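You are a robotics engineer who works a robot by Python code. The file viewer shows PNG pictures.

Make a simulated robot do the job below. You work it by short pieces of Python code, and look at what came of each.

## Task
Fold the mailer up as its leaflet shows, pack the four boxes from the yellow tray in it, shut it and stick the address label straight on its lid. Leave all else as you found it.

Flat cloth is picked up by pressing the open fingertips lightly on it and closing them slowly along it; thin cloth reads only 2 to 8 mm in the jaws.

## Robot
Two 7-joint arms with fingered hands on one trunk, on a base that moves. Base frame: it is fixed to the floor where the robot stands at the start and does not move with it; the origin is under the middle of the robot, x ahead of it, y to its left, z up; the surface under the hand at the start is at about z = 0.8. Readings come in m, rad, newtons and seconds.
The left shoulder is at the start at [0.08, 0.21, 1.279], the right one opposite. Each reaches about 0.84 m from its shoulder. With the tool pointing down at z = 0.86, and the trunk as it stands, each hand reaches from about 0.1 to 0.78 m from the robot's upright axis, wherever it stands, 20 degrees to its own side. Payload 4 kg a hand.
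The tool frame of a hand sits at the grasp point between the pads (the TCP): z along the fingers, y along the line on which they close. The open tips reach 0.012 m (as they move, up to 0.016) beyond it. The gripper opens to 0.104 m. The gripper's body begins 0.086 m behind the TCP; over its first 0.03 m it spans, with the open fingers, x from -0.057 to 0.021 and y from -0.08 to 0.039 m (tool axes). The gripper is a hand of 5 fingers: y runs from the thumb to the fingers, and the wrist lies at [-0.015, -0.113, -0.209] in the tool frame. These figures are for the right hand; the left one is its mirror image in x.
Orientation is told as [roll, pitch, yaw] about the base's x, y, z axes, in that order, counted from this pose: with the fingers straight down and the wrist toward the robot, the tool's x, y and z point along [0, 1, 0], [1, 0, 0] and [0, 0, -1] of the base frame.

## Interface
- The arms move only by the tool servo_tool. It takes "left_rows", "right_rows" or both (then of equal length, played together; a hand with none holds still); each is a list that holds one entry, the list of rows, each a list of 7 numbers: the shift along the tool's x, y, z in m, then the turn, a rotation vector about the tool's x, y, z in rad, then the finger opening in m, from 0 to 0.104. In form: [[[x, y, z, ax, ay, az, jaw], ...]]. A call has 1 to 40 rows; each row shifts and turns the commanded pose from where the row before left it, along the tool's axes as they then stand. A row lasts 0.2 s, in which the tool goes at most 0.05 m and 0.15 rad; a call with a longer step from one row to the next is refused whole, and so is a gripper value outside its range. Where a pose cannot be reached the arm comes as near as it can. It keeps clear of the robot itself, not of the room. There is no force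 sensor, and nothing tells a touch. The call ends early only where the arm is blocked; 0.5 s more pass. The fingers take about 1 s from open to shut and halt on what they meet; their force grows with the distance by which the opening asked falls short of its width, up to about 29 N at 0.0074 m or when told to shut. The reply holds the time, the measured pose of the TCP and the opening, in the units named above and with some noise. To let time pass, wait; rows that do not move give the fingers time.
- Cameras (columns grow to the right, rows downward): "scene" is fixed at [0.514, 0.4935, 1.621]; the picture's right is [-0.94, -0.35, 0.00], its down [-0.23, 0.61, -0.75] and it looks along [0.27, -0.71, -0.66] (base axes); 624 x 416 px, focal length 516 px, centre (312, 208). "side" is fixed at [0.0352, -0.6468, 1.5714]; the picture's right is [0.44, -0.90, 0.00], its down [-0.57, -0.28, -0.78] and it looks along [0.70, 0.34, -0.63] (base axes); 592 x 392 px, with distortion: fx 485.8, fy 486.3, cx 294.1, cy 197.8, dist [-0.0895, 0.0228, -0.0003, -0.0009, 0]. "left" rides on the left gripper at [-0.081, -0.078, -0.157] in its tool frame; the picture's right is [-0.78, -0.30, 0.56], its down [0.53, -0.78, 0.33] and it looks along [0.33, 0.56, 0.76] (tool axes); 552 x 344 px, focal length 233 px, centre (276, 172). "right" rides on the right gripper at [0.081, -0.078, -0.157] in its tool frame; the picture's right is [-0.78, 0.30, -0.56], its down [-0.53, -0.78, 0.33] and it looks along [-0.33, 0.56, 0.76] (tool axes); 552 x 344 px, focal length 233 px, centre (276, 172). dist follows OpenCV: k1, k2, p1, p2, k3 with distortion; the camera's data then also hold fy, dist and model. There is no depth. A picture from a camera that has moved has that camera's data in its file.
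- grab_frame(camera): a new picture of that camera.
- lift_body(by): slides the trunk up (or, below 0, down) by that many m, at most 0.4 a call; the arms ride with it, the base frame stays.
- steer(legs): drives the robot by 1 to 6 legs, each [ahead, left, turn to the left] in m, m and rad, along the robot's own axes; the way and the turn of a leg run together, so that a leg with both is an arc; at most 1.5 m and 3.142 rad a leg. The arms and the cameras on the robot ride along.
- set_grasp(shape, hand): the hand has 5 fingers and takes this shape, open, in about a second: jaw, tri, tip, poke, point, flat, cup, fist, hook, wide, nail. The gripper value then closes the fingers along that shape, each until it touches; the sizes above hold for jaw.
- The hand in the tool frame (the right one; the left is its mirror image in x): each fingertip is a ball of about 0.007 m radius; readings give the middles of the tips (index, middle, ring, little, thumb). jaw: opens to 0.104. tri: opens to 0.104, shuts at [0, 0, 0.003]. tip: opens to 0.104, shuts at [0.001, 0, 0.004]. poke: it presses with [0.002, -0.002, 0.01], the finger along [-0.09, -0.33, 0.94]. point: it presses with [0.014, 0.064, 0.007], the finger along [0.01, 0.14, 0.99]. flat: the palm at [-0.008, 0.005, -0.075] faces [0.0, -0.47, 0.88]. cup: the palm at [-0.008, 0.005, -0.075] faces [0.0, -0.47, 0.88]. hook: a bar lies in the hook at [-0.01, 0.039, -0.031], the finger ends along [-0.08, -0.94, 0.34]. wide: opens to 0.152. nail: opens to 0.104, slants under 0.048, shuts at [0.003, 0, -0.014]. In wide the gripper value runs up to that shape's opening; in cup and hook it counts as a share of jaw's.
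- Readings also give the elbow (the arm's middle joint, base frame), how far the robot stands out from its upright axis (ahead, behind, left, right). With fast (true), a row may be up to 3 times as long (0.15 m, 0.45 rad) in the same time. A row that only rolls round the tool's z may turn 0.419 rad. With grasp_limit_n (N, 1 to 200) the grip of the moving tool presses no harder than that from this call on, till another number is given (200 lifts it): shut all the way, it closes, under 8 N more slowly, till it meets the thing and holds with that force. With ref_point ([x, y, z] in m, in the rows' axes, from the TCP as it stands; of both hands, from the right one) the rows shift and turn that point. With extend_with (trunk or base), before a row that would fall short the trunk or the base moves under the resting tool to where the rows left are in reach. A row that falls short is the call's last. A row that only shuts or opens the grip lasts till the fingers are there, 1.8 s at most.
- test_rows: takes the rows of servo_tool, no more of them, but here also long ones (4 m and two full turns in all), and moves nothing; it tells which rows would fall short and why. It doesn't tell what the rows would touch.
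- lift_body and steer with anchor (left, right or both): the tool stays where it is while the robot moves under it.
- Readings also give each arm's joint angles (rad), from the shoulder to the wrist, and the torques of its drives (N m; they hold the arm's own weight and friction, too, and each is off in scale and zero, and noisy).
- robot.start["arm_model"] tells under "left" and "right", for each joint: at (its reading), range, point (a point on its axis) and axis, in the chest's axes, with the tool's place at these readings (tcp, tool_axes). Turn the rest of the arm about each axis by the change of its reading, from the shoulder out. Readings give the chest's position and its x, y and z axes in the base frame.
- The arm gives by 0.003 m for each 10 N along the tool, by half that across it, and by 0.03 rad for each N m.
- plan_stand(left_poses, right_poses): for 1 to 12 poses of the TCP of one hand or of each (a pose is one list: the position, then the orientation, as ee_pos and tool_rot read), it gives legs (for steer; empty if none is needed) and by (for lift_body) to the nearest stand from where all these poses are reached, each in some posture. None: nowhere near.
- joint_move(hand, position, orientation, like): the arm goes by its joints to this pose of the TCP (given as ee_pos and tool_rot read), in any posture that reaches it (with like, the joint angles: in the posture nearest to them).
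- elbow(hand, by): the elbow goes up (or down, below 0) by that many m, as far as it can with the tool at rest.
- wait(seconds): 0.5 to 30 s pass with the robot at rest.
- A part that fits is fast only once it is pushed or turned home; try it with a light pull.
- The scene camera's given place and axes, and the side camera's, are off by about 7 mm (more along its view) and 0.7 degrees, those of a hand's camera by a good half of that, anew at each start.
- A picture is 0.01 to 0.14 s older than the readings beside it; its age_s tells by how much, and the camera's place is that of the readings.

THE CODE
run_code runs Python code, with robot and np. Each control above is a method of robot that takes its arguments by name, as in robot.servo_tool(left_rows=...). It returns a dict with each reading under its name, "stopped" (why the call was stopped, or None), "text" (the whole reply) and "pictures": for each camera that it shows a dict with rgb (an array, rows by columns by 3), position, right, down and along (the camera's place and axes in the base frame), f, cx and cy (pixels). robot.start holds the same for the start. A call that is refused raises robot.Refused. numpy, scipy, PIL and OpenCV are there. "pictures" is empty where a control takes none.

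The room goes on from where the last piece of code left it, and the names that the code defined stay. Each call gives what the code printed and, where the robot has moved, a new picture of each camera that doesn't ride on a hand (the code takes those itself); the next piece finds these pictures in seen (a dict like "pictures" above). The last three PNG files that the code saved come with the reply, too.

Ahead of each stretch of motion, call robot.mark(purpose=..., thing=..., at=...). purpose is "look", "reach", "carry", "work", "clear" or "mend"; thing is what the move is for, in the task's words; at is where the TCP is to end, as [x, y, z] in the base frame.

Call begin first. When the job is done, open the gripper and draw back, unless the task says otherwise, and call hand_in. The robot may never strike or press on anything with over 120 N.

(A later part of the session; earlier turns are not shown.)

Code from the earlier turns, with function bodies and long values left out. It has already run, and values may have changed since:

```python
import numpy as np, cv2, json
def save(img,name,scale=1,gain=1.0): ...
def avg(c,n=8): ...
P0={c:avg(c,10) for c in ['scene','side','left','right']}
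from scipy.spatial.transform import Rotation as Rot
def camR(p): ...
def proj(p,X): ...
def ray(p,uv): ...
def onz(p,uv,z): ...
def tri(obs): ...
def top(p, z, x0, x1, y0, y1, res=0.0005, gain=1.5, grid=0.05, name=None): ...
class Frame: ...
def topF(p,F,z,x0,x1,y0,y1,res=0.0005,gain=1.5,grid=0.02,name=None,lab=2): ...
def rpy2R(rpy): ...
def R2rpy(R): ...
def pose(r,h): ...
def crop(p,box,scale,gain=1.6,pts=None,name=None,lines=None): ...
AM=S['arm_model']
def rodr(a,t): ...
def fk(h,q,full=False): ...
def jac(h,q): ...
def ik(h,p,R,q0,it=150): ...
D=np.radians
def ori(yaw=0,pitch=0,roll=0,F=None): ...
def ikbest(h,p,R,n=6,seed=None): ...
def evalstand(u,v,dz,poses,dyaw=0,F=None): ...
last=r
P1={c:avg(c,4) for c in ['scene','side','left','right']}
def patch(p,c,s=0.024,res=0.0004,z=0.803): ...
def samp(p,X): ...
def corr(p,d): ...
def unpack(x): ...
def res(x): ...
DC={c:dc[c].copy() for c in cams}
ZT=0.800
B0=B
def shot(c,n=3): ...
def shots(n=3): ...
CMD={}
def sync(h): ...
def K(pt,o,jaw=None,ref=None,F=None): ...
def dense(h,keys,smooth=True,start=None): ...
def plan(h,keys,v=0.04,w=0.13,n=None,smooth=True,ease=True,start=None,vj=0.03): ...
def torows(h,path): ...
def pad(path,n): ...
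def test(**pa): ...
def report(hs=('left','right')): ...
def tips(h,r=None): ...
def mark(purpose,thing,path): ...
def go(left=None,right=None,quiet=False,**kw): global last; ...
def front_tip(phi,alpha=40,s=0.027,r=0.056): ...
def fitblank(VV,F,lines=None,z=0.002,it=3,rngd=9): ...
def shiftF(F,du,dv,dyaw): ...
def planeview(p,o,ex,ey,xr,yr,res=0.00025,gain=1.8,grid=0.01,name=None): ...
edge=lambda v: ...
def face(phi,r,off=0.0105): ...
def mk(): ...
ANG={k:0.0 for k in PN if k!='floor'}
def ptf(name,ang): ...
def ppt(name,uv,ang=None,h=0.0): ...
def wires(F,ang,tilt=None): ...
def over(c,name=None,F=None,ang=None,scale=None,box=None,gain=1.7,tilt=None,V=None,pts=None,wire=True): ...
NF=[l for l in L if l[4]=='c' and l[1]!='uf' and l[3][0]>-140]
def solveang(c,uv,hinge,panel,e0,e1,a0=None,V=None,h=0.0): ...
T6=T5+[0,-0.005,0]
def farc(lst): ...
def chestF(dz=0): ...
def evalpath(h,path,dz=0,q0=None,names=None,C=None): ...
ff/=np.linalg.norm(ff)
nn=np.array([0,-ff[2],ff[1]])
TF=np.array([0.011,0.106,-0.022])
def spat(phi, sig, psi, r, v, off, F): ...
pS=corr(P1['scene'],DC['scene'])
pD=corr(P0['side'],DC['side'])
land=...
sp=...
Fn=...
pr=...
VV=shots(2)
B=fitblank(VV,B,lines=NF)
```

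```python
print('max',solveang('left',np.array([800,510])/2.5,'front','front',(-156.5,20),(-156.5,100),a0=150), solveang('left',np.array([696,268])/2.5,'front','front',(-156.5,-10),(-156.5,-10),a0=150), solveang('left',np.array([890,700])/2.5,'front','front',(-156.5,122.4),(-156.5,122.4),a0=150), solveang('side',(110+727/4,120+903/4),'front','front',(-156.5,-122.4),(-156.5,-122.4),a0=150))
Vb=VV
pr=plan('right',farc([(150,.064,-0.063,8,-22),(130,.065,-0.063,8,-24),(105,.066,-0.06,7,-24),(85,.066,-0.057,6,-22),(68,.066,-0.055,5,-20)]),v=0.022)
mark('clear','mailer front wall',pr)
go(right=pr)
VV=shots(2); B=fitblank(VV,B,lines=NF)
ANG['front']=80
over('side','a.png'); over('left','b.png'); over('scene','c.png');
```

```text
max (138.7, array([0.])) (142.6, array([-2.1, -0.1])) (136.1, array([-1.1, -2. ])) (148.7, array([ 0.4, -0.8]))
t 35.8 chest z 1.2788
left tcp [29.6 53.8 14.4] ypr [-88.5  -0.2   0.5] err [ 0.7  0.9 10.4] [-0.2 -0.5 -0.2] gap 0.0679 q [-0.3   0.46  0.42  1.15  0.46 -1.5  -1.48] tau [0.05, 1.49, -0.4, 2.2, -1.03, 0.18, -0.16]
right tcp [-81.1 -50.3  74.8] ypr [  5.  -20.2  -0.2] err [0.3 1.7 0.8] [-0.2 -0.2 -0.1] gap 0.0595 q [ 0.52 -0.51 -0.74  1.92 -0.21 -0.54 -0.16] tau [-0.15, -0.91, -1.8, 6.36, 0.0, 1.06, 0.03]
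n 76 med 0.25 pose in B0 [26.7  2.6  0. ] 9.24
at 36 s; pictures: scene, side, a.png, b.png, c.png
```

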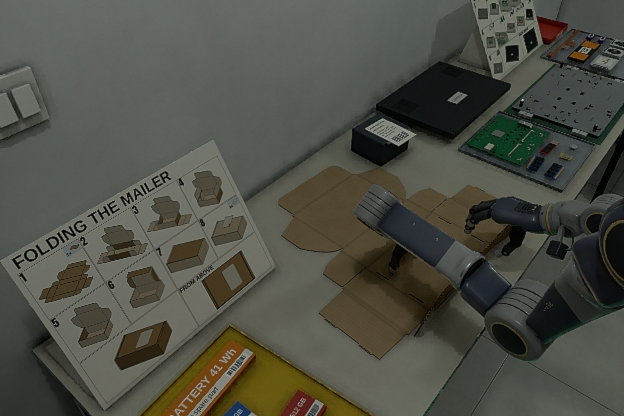

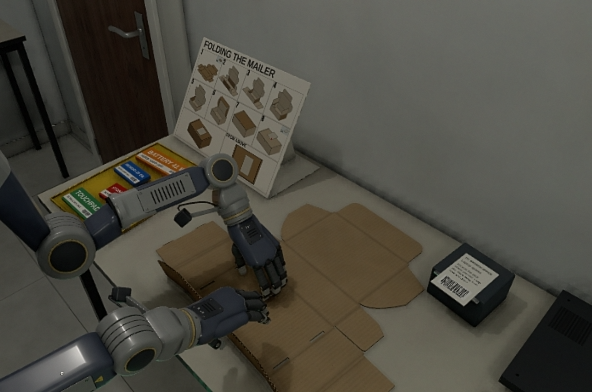

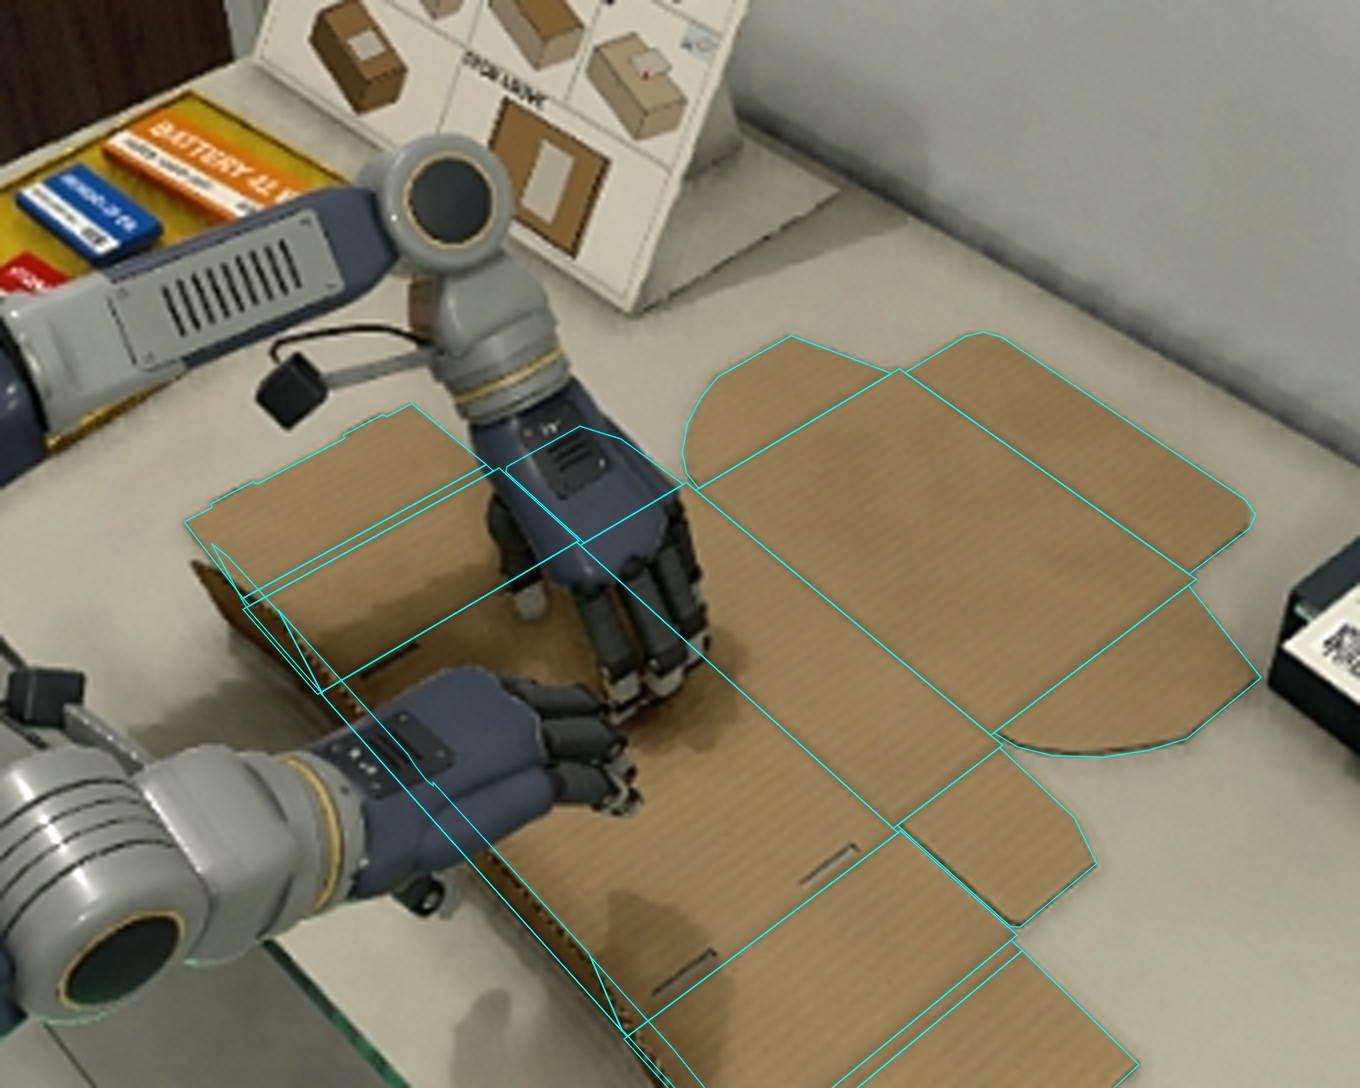

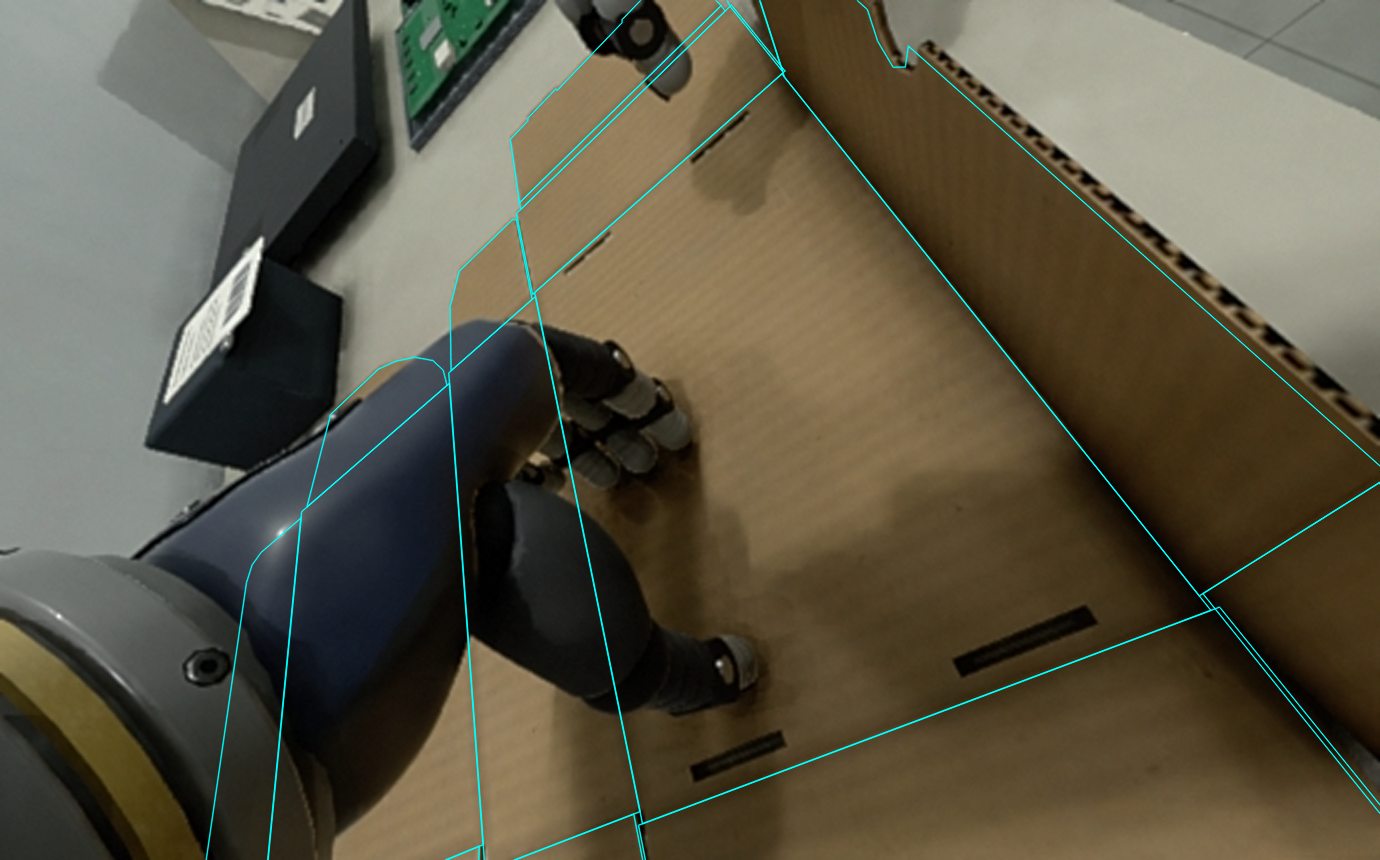

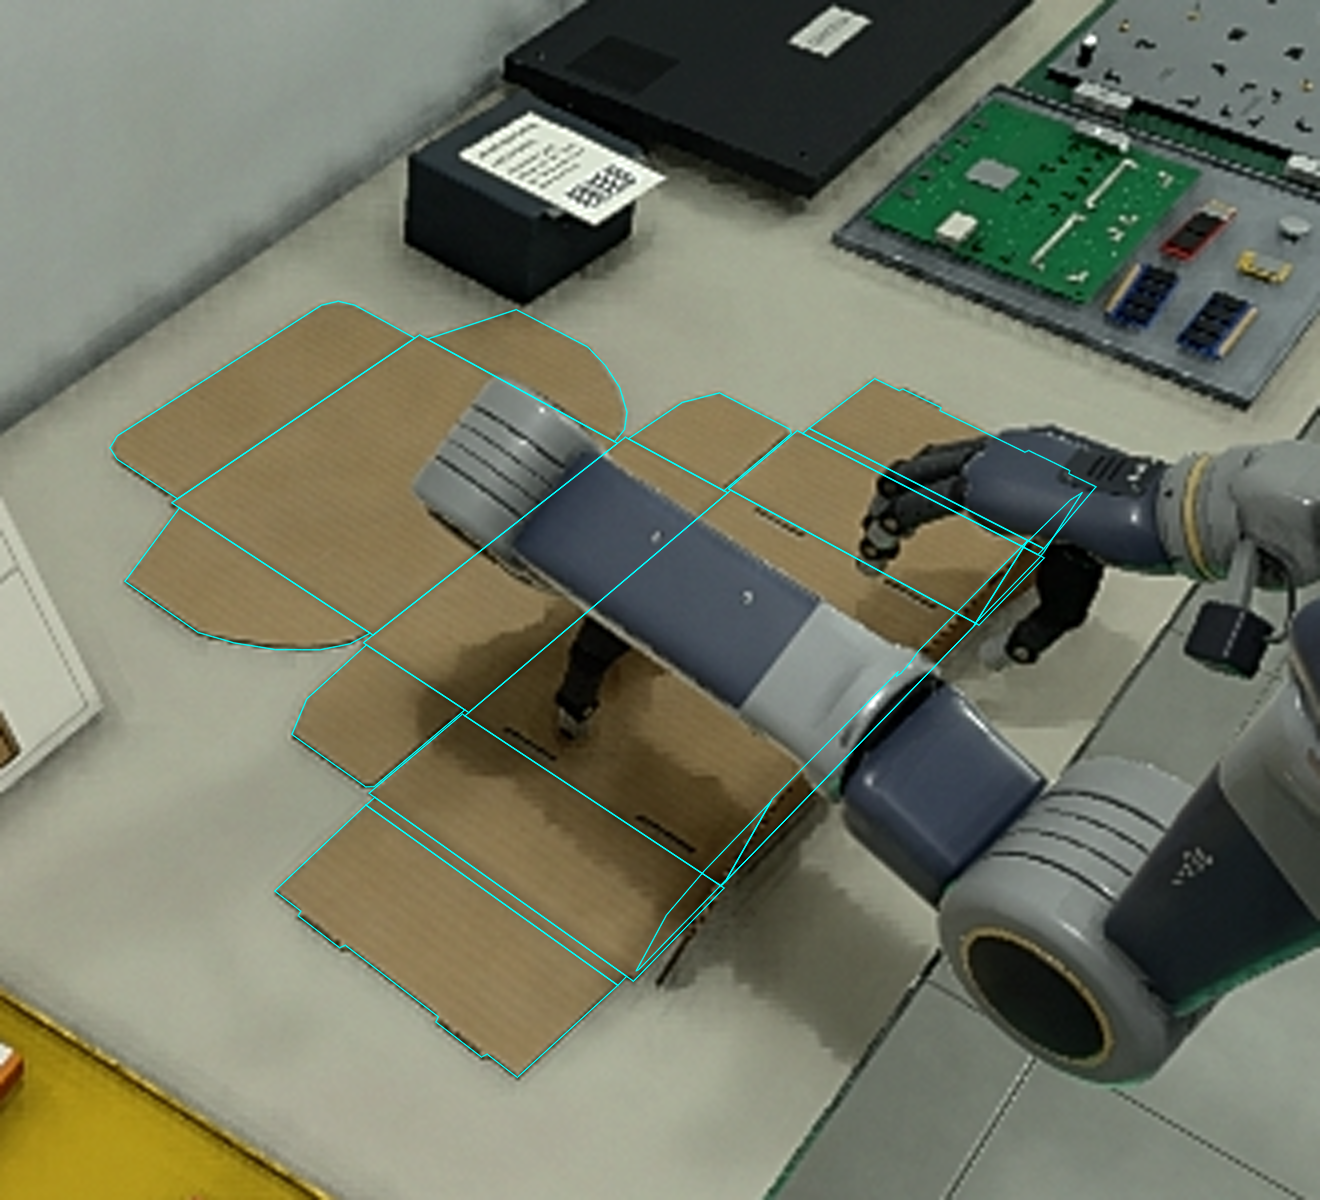

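```python
ANG['front']=78
print(solveang('left',np.array([1200,278])/2.5,'front','front',(-156.5,20),(-156.5,100)))
ANG['efL']=-12; ANG['efR']=-12
Fn=shiftF(B,-0.078,-0.05,3.4); print({k:(Fn.l(v)[:2]*1000).round() for k,v in land.items()})
PP=np.array([-0.0915,-0.05,0.045])
pr=plan('right',[K((-0.089,-0.05,0.056),(1,-13,0),0.045),K(PP,(0,-12,0),0.02)],v=0.012,vj=0.014)
pr+=[(pr[-1][0],pr[-1][1],0.0)]
pl=plan('left',[K((0.03,0.058,0.05),(-88,0,0),0.07),K((0.035,0.13,0.13),(-90,-8,0),0.09)],v=0.04)
test(left=pl,right=pr)
mark('reach','mailer front wall',pr)
go(left=pl,right=pr)
last=robot.set_grasp(shape='flat',hand='left'); report(); print(last['left_fingertips'],last['right_fingertips'])
VV=shots(2); B=fitblank(VV,B,lines=NF)
over('side','a.png',box=(60,60,450,392),scale=3.4); over('left','b.png'); over('right','c.png');
```

```text
(77.9, array([-0.]))
{'ptray_FL': array([ -52., -364.]), 'ptray_BL': array([ 232., -358.]), 'laptop': array([ 272., -396.]), 'disp': array([ 357., -161.]), 'leaflet': array([324., 294.]), 'ytray_BR': array([275., 449.]), 'ytray_FR': array([-55., 419.]), 'edge0': array([-90.,  81.]), 'edge1': array([ -90., -124.])}
left 5 every row is in reach
right 6 every row is in reach
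t 39.9 chest z 1.2795
left tcp [ 34.9 133.3 131.5] ypr [-89.9  -7.8  -0.1] err [-0.1  3.3  1.5] [0.2 0.1 0.1] gap 0.0892 q [-0.12  0.56  0.51  1.39  0.55 -1.95 -1.51] tau [0.05, 6.48, -1.06, 6.69, 0.87, 0.01, -0.03]
right tcp [-91.2 -49.1  43.9] ypr [  0.5 -12.4  -0.2] err [ 0.3  0.9 -1.1] [-0.2 -0.4  0.4] gap 0.0 q [ 0.56 -0.46 -0.82  1.86 -0.39 -0.67  0.07] tau [-0.53, -1.5, -0.89, 6.62, -0.1, 1.03, 0.13]
left tcp [ 34.8 133.2 131.5] ypr [-89.9  -7.8  -0.1] err [-0.2  3.2  1.5] [0.2 0.1 0.1] gap 0.0962 q [-0.12  0.56  0.51  1.39  0.55 -1.95 -1.51] tau [0.2, 6.61, -1.1, 6.72, 0.98, 0.03, -0.05]
right tcp [-91.3 -49.   43.9] ypr [  0.5 -12.4  -0.2] err [ 0.2  1.  -1.1] [-0.2 -0.4  0.4] gap 0.0 q [ 0.56 -0.46 -0.82  1.86 -0.39 -0.67  0.07] tau [-0.2, -1.32, -1.07, 6.36, -0.16, 0.94, 0.18]
[[-0.0113, 0.0937, -0.0215], [0.0104, 0.1014, -0.015], [0.0326, 0.0906, -0.0172], [0.054, 0.074, -0.0335], [-0.0472, 0.0531, -0.0456]] [[0.0059, 0.0034, 0.003], [-0.0105, 0.0035, 0.0033], [-0.0263, 0.0032, -0.0004], [-0.0431, 0.0026, -0.012], [-0.0005, -0.0076, 0.0028]]
n 120 med 0.27 pose in B0 [26.6  0.9  0. ] 8.65
at 41 s; pictures: scene, side, a.png, b.png, c.png
```

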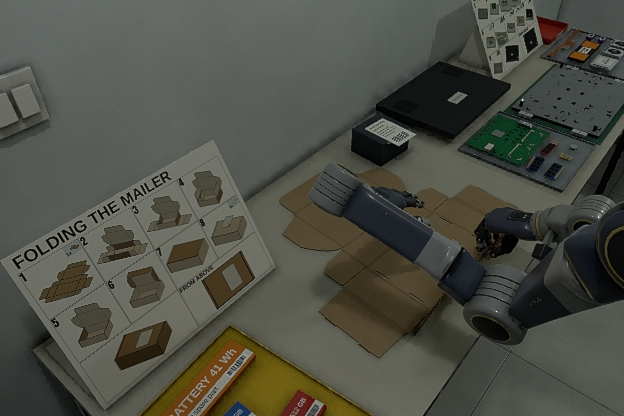

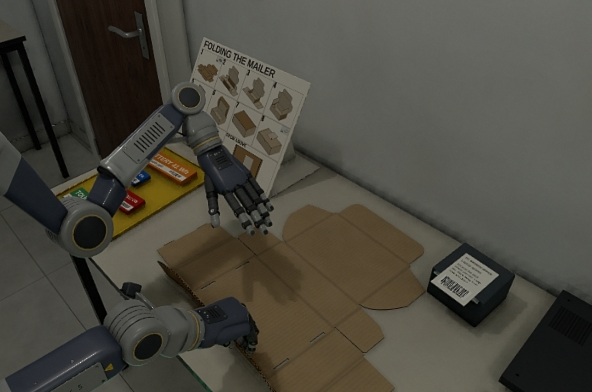

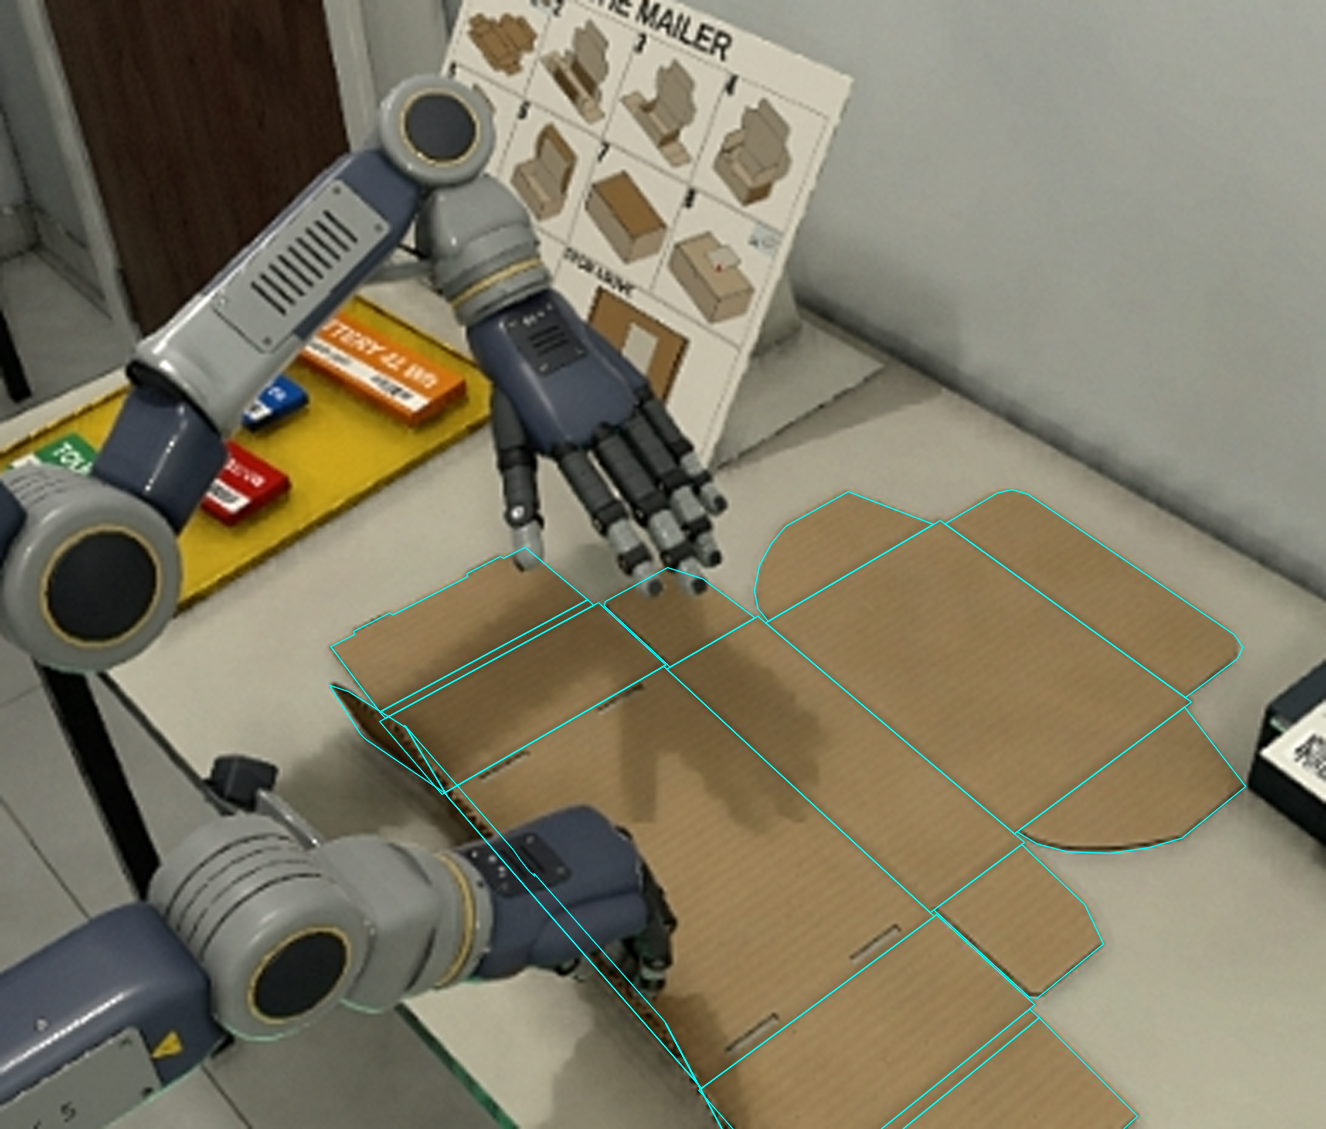

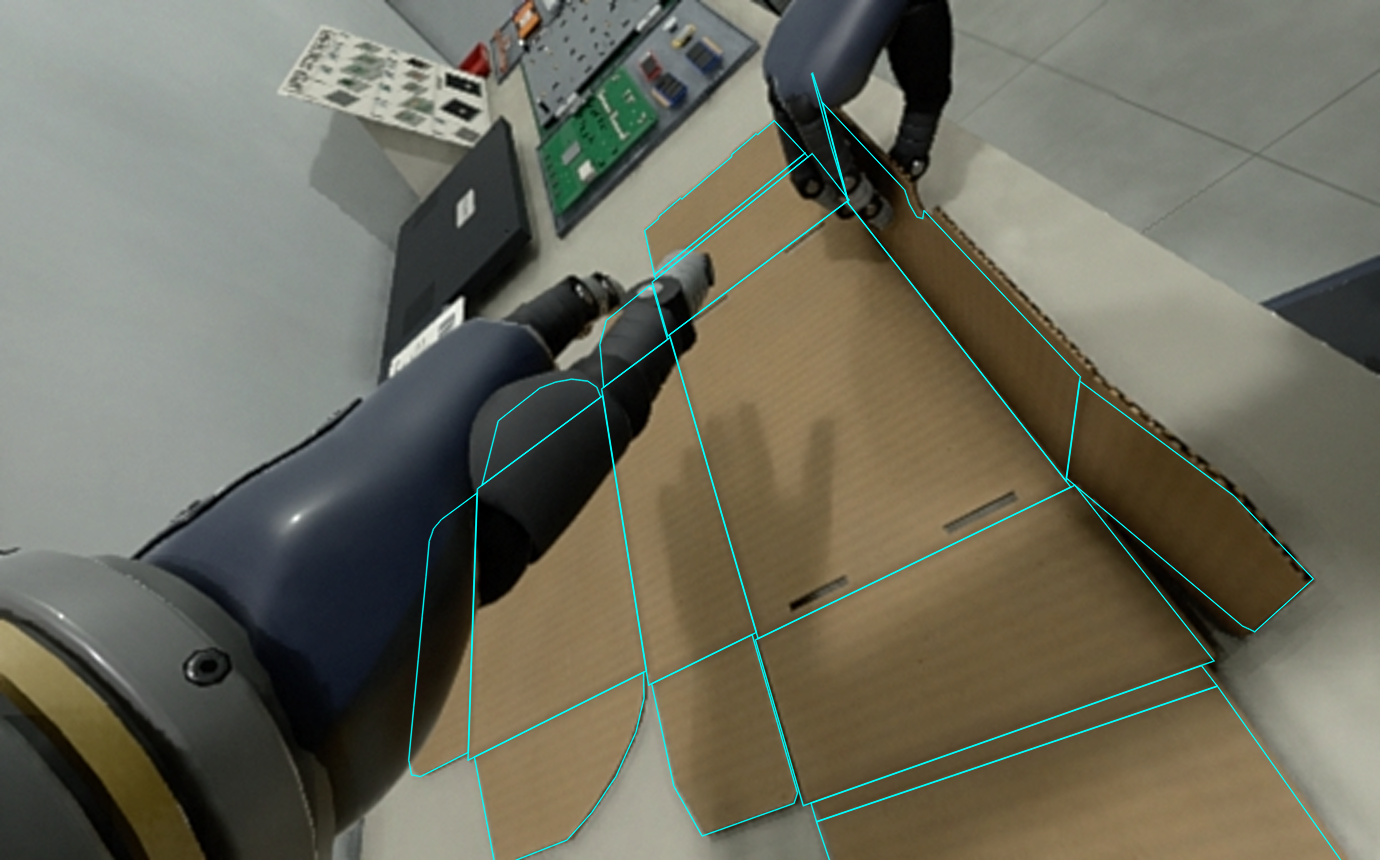

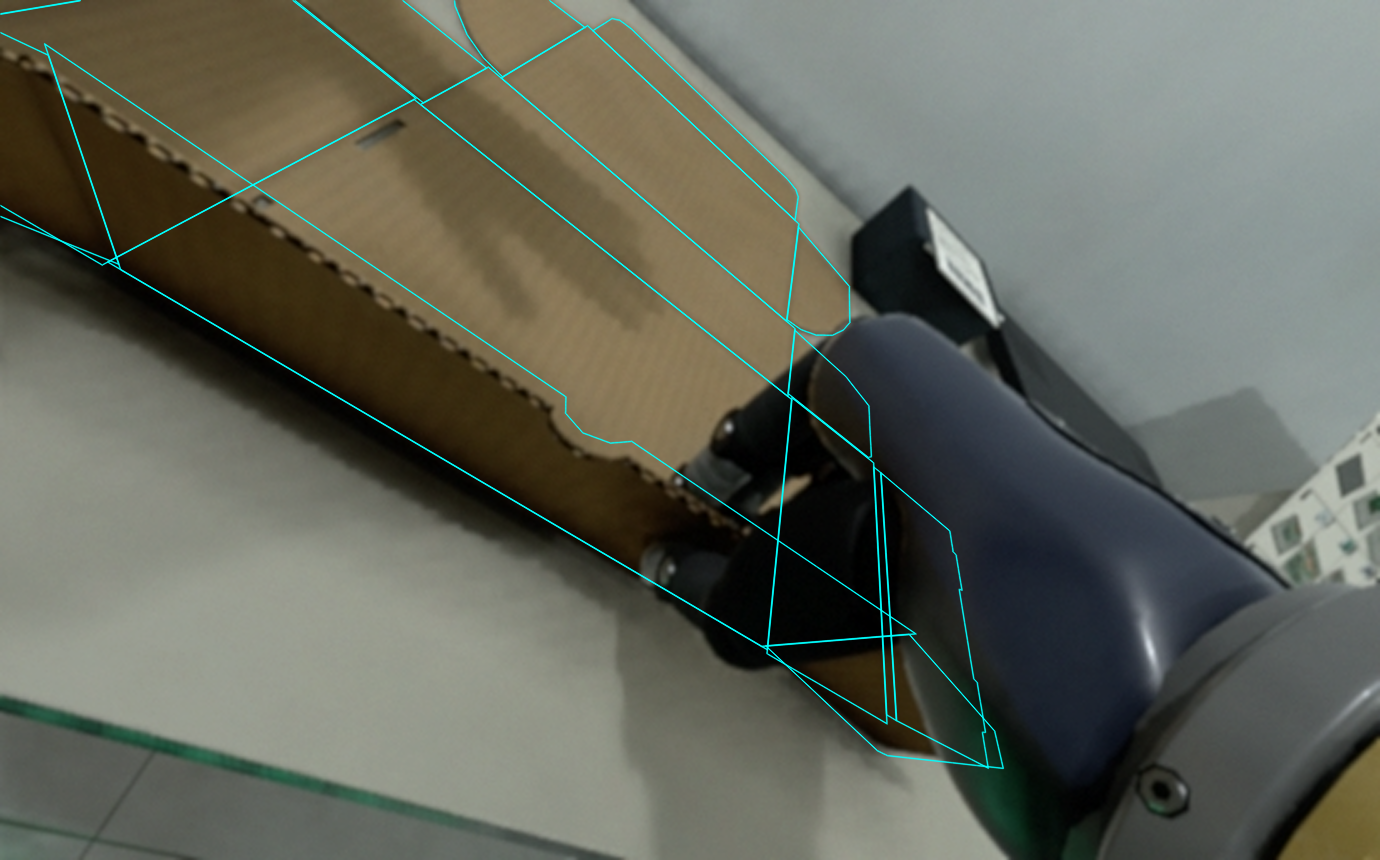

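```python
TF=np.array(last['left_fingertips'][1]); FLAT=np.array(last['left_fingertips'])
def moved(Ff,Ft,pose_,roll=0,lift=0,pitch=0):
    p,R=pose_; pl_=Ff.l(p); Rl=Ff.R.T@R
    return (Ft.w(pl_+[0,0,lift]),Ft.R@Rot.from_euler('yx',[pitch,roll],degrees=True).as_matrix()@Rl,None)
Fn=shiftF(B,-0.078,-0.05,4.0)
PIN=CMD['right']; Bp=B
Fm=shiftF(B,-0.02,-0.012,1.0)
pr=plan('right',[moved(B,Fm,PIN,5,0.024,-4),moved(B,Fn,PIN,10,0.044,-7)],v=0.012)
keys=[spat(130,-15,8,0.15,0.17,0.0,Fn),spat(90,5,8,0.15,0.21,0.06,Fn)]
def spatw(phi,sig,psi,tip,F):
    p,R,_=spat(phi,sig,psi,0,0,0,F); return (F.w(tip)-R@TF,R,None)
keys=[spatw(135,-20,5,(0.12,0.13,0.12),Fn),spatw(90,0,12,(0.125,0.18,0.115),Fn),spatw(45,22,12,(0.13,0.21,0.085),Fn),spatw(0,30,8,(0.137,0.222,0.03),Fn)]
pl=plan('left',keys,v=0.04,w=0.14)
evalpath('left',pl[::3]+pl[-1:],q0=np.array(last['left_joint angles']))
for p,R,j in pl[::3]+pl[-1:]: print((Fn.l(p+FLAT@R.T)*1000).round()[[1,3,4]].tolist(), 'cam',(Fn.l(p+R@[-0.081,-0.078,-0.157])*1000).round(),'wrist',(Fn.l(p+R@[0.015,-0.113,-0.209])*1000).round())
test(left=pl,right=pr)
```

```text
0     err 0.000 0.00 marg 0.49 j6 [ 0.79  0.73 -0.98  1.31  1.35 -1.52 -1.15] elb [ 0.2   0.36 -0.23] wr [ 0.49  0.3  -0.16] wr_h 0.317
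1     err 0.000 0.00 marg 0.47 j6 [ 0.82  0.96 -1.31  1.02  1.79 -1.54 -1.03] elb [ 0.23  0.4  -0.18] wr [ 0.52  0.34 -0.2 ] wr_h 0.281
2     err 0.000 0.00 marg 0.25 j6 [ 0.71  0.98 -1.28  0.68  1.93 -1.75 -0.92] elb [ 0.25  0.39 -0.17] wr [ 0.54  0.38 -0.25] wr_h 0.232
3     err 0.000 0.00 marg 0.11 j6 [ 0.73  0.92 -1.2   0.53  2.   -1.9  -0.68] elb [ 0.24  0.38 -0.19] wr [ 0.52  0.42 -0.29] wr_h 0.191
4     err 0.000 0.00 marg 0.09 j6 [ 0.83  0.83 -1.13  0.54  2.04 -1.92 -0.32] elb [ 0.21  0.38 -0.21] wr [ 0.48  0.45 -0.32] wr_h 0.161
5     err 0.000 0.00 marg 0.17 j6 [ 0.99  0.74 -1.11  0.69  2.04 -1.83  0.13] elb [ 0.17  0.39 -0.23] wr [ 0.44  0.46 -0.32] wr_h 0.155
6     err 0.000 0.00 marg 0.20 j6 [ 1.02  0.71 -1.07  0.71  2.02 -1.8   0.54] elb [ 0.16  0.38 -0.23] wr [ 0.43  0.47 -0.33] wr_h 0.147
7     err 0.000 0.00 marg 0.16 j6 [ 0.84  0.74 -0.86  0.46  1.93 -1.84  0.84] elb [ 0.2   0.37 -0.23] wr [ 0.45  0.48 -0.35] wr_h 0.125
8     err 0.000 0.00 marg 0.09 j4 [ 0.65  0.84 -0.49  0.13  1.64 -1.91  0.87] elb [ 0.24  0.35 -0.21] wr [ 0.46  0.48 -0.37] wr_h 0.110
[[127.0, 81.0, 154.0], [174.0, 108.0, 165.0], [75.0, 136.0, 182.0]] cam [ 56. 282. 278.] wrist [158. 318. 316.]
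[[122.0, 111.0, 132.0], [167.0, 141.0, 125.0], [82.0, 161.0, 182.0]] cam [ 94. 303. 284.] wrist [201. 346. 281.]
[[120.0, 137.0, 117.0], [155.0, 172.0, 94.0], [98.0, 183.0, 180.0]] cam [136. 326. 274.] wrist [228. 379. 232.]
[[122.0, 166.0, 118.0], [140.0, 205.0, 84.0], [116.0, 210.0, 186.0]] cam [157. 362. 262.] wrist [216. 429. 191.]
[[127.0, 184.0, 111.0], [124.0, 226.0, 76.0], [136.0, 228.0, 179.0]] cam [170. 387. 245.] wrist [185. 463. 161.]
[[133.0, 202.0, 97.0], [109.0, 243.0, 69.0], [157.0, 243.0, 162.0]] cam [182. 403. 230.] wrist [152. 484. 155.]
[[128.0, 214.0, 75.0], [92.0, 253.0, 62.0], [171.0, 255.0, 130.0]] cam [204. 414. 197.] wrist [139. 494. 147.]
[[132.0, 220.0, 44.0], [92.0, 257.0, 49.0], [191.0, 263.0, 80.0]] cam [239. 421. 140.] wrist [156. 497. 124.]
[[137.0, 222.0, 30.0], [98.0, 258.0, 43.0], [201.0, 265.0, 55.0]] cam [257. 423. 107.] wrist [171. 498. 110.]
left 24 every row is in reach
right 10 every row is in reach
at 41 s; pictures: scene, side
```

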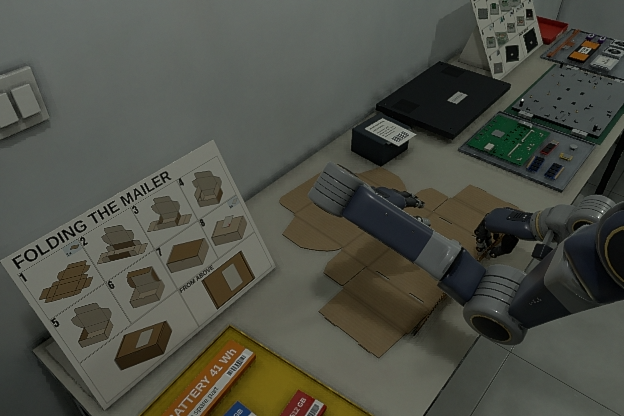

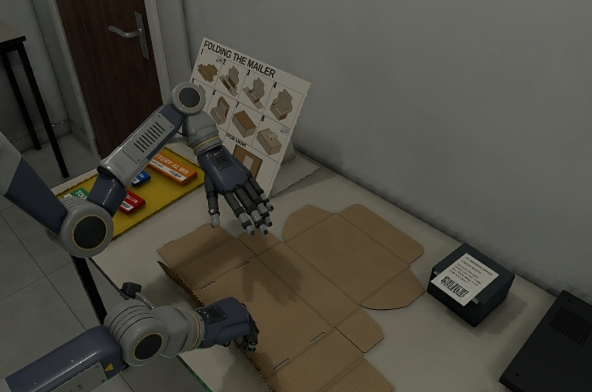

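```python
Fm=shiftF(B,-0.025,-0.006,1.0)
pr=plan('right',[moved(B,Fm,PIN,1,0.008,-2),moved(B,Fn,PIN,1.5,0.010,-3)],v=0.012)
pr=pad(pr,len(pl)-2)
pr+=plan('right',[moved(B,Fn,PIN,10,0.044,-7)],v=0.008,start=pr[-1])
mark('carry','mailer',pr)
go(left=pl,right=pr)
VV=shots(2); B=Fn
tilt=(D(10),0,0.044+0.05*np.sin(D(10)))
over('side','a.png',box=(60,60,450,392),scale=3.4,tilt=tilt); over('scene','b.png',box=(230,130,600,416),scale=3.6,tilt=tilt); over('left','c.png',tilt=tilt);
```

```text
t 46.8 chest z 1.279
left tcp [ 56.3 224.6 126.1] ypr [-94.3  58.2 179.7] err [-0.1  3.5  2.1] [ 0.1  0.2 -0. ] gap 0.0001 q [ 0.7   0.84 -0.71  0.18  1.84 -1.9   0.9 ] tau [0.61, 7.05, 0.86, 6.1, 0.83, -0.89, -0.07]
right tcp [-166.1 -104.4   89. ] ypr [  1.  -18.7  10.1] err [-1.1  1.1 -0. ] [-0.3  0.1 -0.3] gap 0.0 q [-0.11 -0.71 -0.03  2.15  0.35 -0.5  -0.25] tau [-0.06, -1.32, -0.16, 7.2, 0.36, 1.13, 0.32]
at 47 s; pictures: scene, side, a.png, b.png, c.png
```

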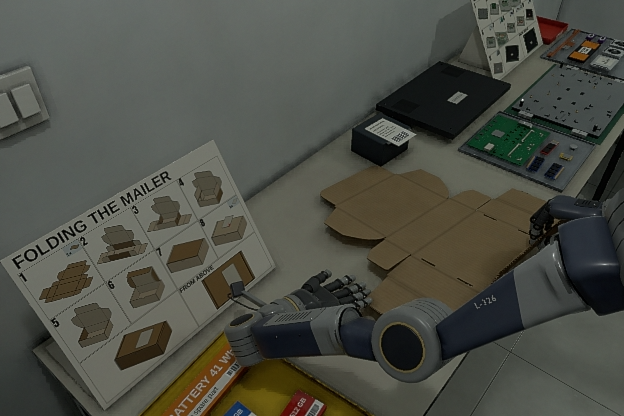

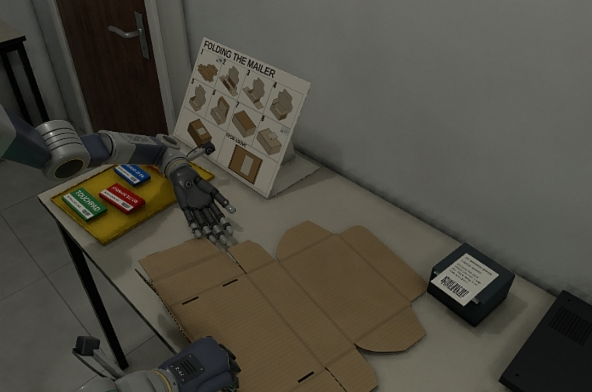

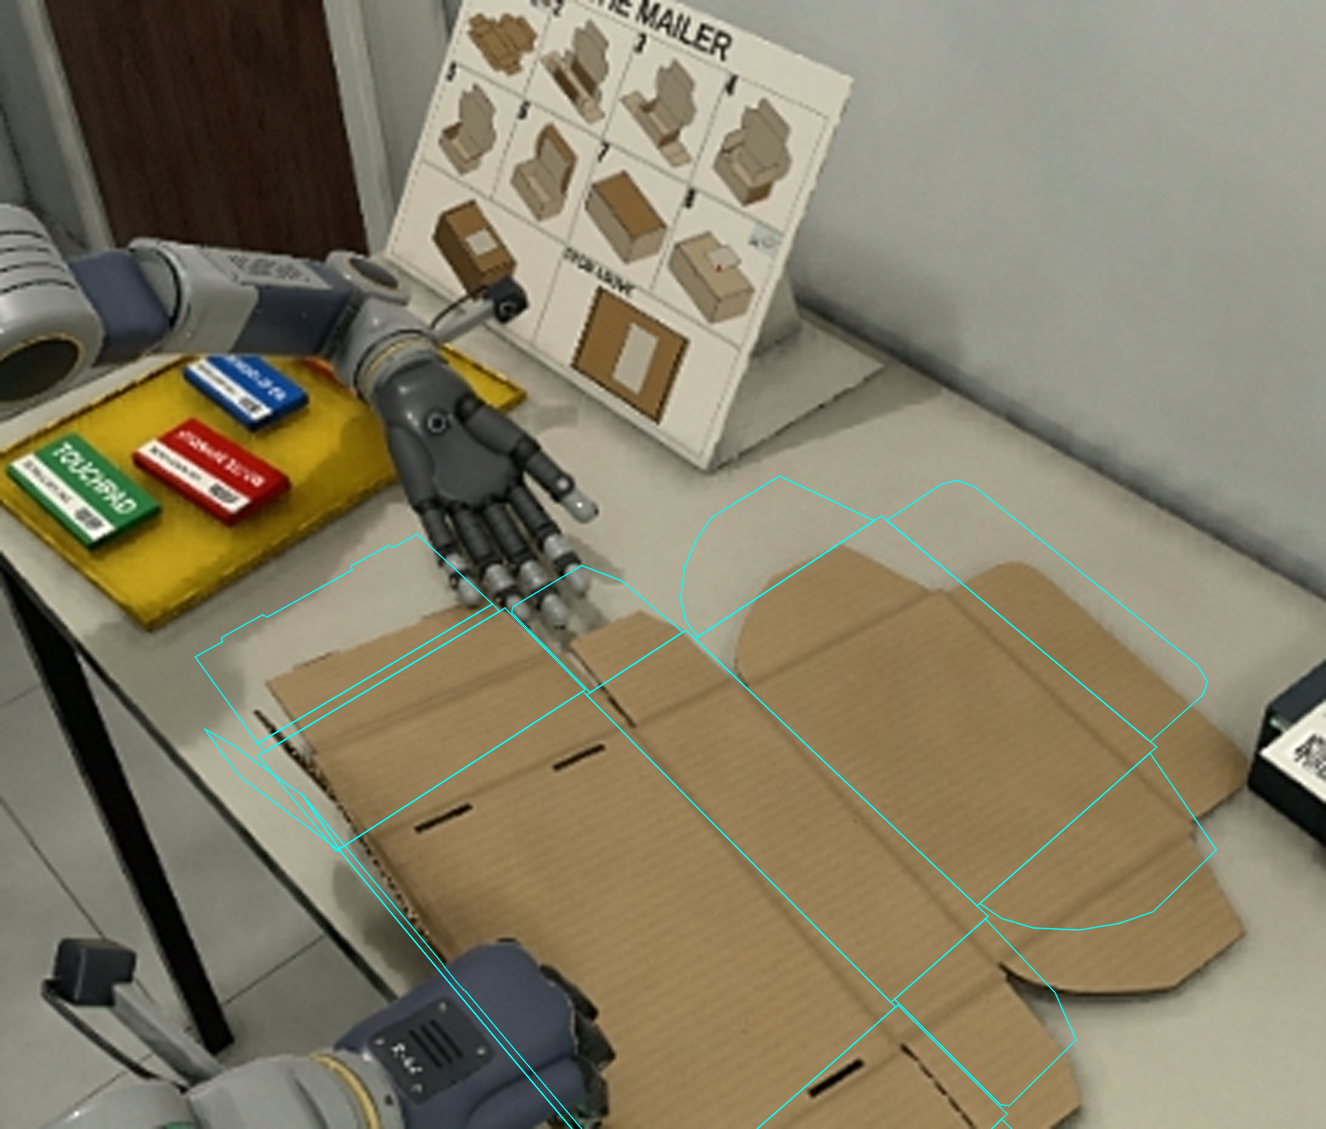

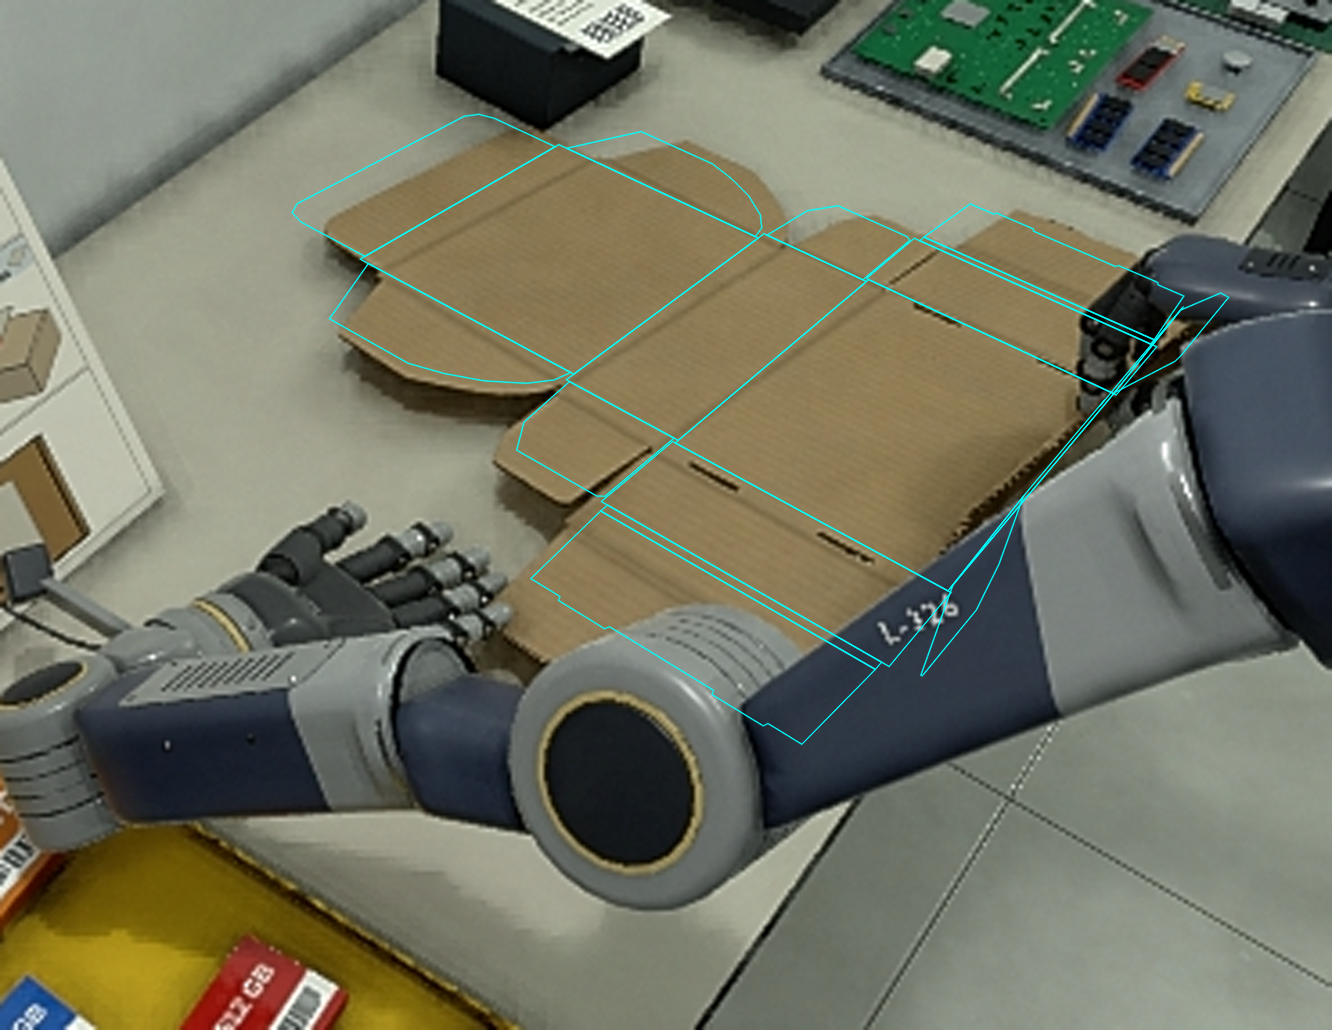

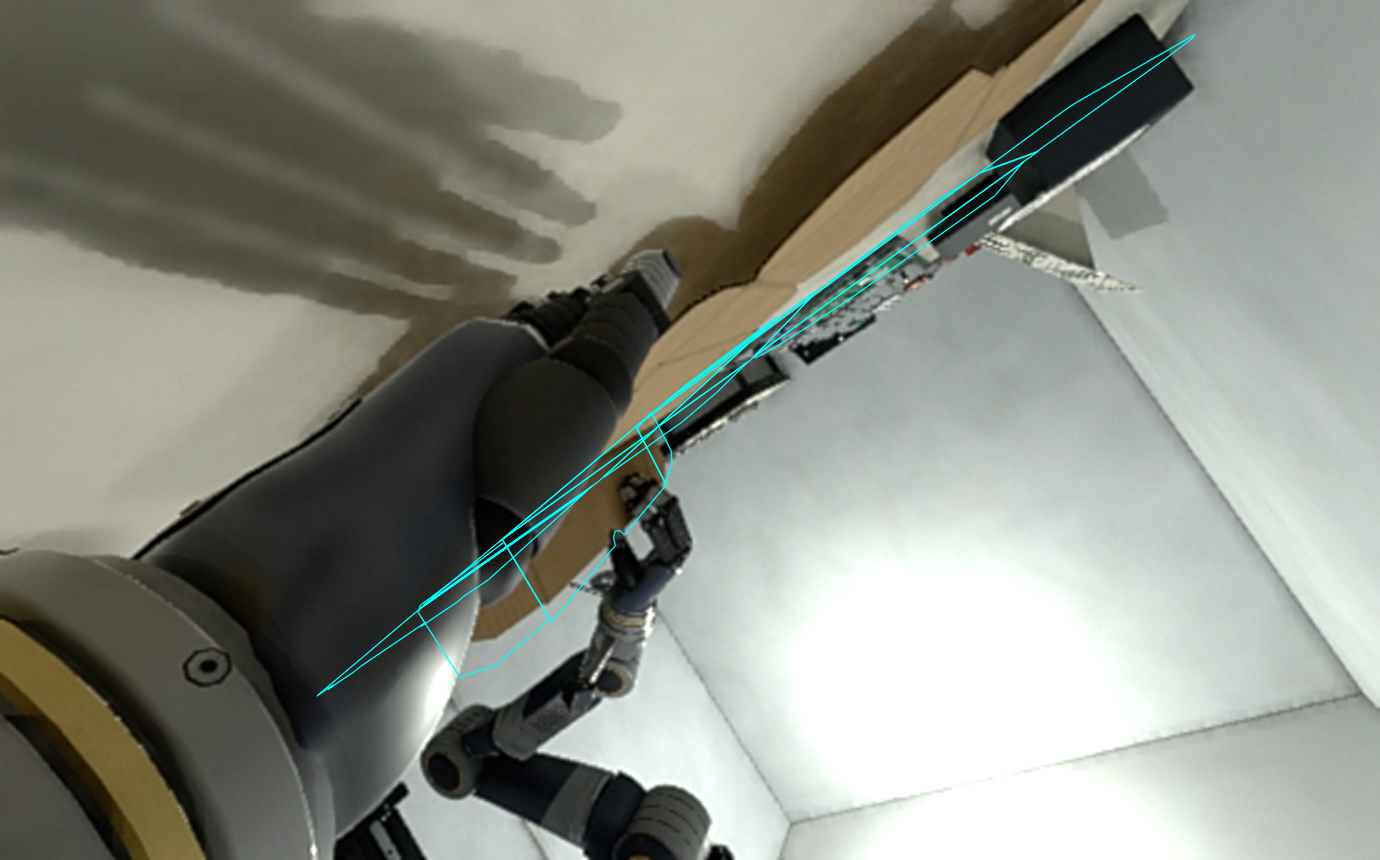

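```python
def px(c,uv,box,scale): return np.array(uv)/scale+box[:2]
sb,ss_=(60,60),3.4; cb,cs_=(230,130),3.6
pp={'earL tip near':((572,646),(562,500),(85,198)),'earL tip far':((641,612),(495,461),(139,199)),'dustL corner':((843,543),(339,335),(287,180)),'floorBL':((634,726),(650,450),(84,123)),
'slotL1':((580,757),(713,477),(44,120)),'slotL2':((443,818),(845,547),(-44,120)),'slotR1':((836,1078),(937,315),(44,-120)),'dustR':((1245,932),(685,142),(287,-180)),'lidL':((940,592),(378,276),(313,113))}
XX={}
for k,(a,b,fl) in pp.items():
    X,e=tri([(VV['side'],px(0,a,np.array(sb),ss_)),(VV['scene'],px(0,b,np.array(cb),cs_))]); XX[k]=X; print(k,fl,(B.l(X)*1000).round(1),np.round(e[0]*1000,1))
p,R=pose(last,'left'); print((B.l(p+FLAT@R.T)*1000).round())
```

```text
earL tip near (85, 198) [115.2 178.8  49.5] 1.3
earL tip far (139, 199) [164.9 174.9  45.7] 0.4
dustL corner (287, 180) [309.2 140.6  34.7] 1.3
floorBL (84, 123) [102.9 107.2  42.4] 0.1
slotL1 (44, 120) [ 62.5 106.6  47.5] 0.4
slotL2 (-44, 120) [-23.1 115.8  58.9] 0.3
slotR1 (44, -120) [  34.2 -128.8   25.5] 0.1
dustR (287, -180) [ 268.8 -214.6    0.5] 0.3
lidL (313, 113) [331.3  71.6  23.8] 0.3
[[160. 232.  35.]
 [137. 226.  32.]
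 [116. 236.  40.]
 [ 98. 262.  46.]
 [201. 269.  57.]]
at 47 s; pictures: none, as the robot has not moved
```

```python
Bl=shiftF(Fn,0.005,-0.006,-6.8); B=Bl
keys=[spatw(-8,29,2,(0.143,0.205,0.019),Bl),spatw(-11,26,1,(0.143,0.16,0.014),Bl),spatw(-12,24,1,(0.143,0.102,0.0125),Bl)]
pl=plan('left',keys,v=0.022)
for p,R,j in pl[::2]+pl[-1:]: print((Bl.l(p+FLAT@R.T)*1000).round().tolist(), 'cam',(Fn.l(p+R@[-0.081,-0.078,-0.157])*1000).round(),'wrist',(Fn.l(p+R@[0.015,-0.113,-0.209])*1000).round())
test(left=pl)
```

```text
[[135.0, 248.0, 31.0], [113.0, 239.0, 28.0], [91.0, 247.0, 37.0], [71.0, 270.0, 43.0], [173.0, 289.0, 51.0]] cam [269. 417. 103.] wrist [183. 493. 107.]
[[160.0, 226.0, 22.0], [138.0, 217.0, 21.0], [117.0, 225.0, 32.0], [97.0, 249.0, 39.0], [200.0, 266.0, 39.0]] cam [299. 391.  85.] wrist [215. 468.  97.]
[[166.0, 185.0, 14.0], [144.0, 176.0, 15.0], [123.0, 184.0, 27.0], [104.0, 208.0, 35.0], [205.0, 227.0, 26.0]] cam [300. 355.  63.] wrist [215. 430.  79.]
[[165.0, 141.0, 11.0], [143.0, 132.0, 13.0], [123.0, 140.0, 24.0], [103.0, 164.0, 32.0], [205.0, 184.0, 21.0]] cam [293. 314.  50.] wrist [208. 389.  66.]
[[165.0, 111.0, 10.0], [143.0, 102.0, 12.0], [123.0, 111.0, 24.0], [103.0, 134.0, 31.0], [204.0, 155.0, 19.0]] cam [289. 285.  46.] wrist [203. 360.  61.]
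[[165.0, 111.0, 10.0], [143.0, 102.0, 12.0], [123.0, 111.0, 24.0], [103.0, 134.0, 31.0], [204.0, 155.0, 19.0]] cam [289. 285.  46.] wrist [203. 360.  61.]
left 9 left hand would fall short: row 2, 3, 4 (row 2: joint 4 at its end (1 is at the shoulder); short by 0.022 m and 0.052 rad; the last pose is in reach with the trunk moved by -0.15 m; with extend_with the robot looks for a place from which the rows are in reach)
at 47 s; pictures: scene, side
```

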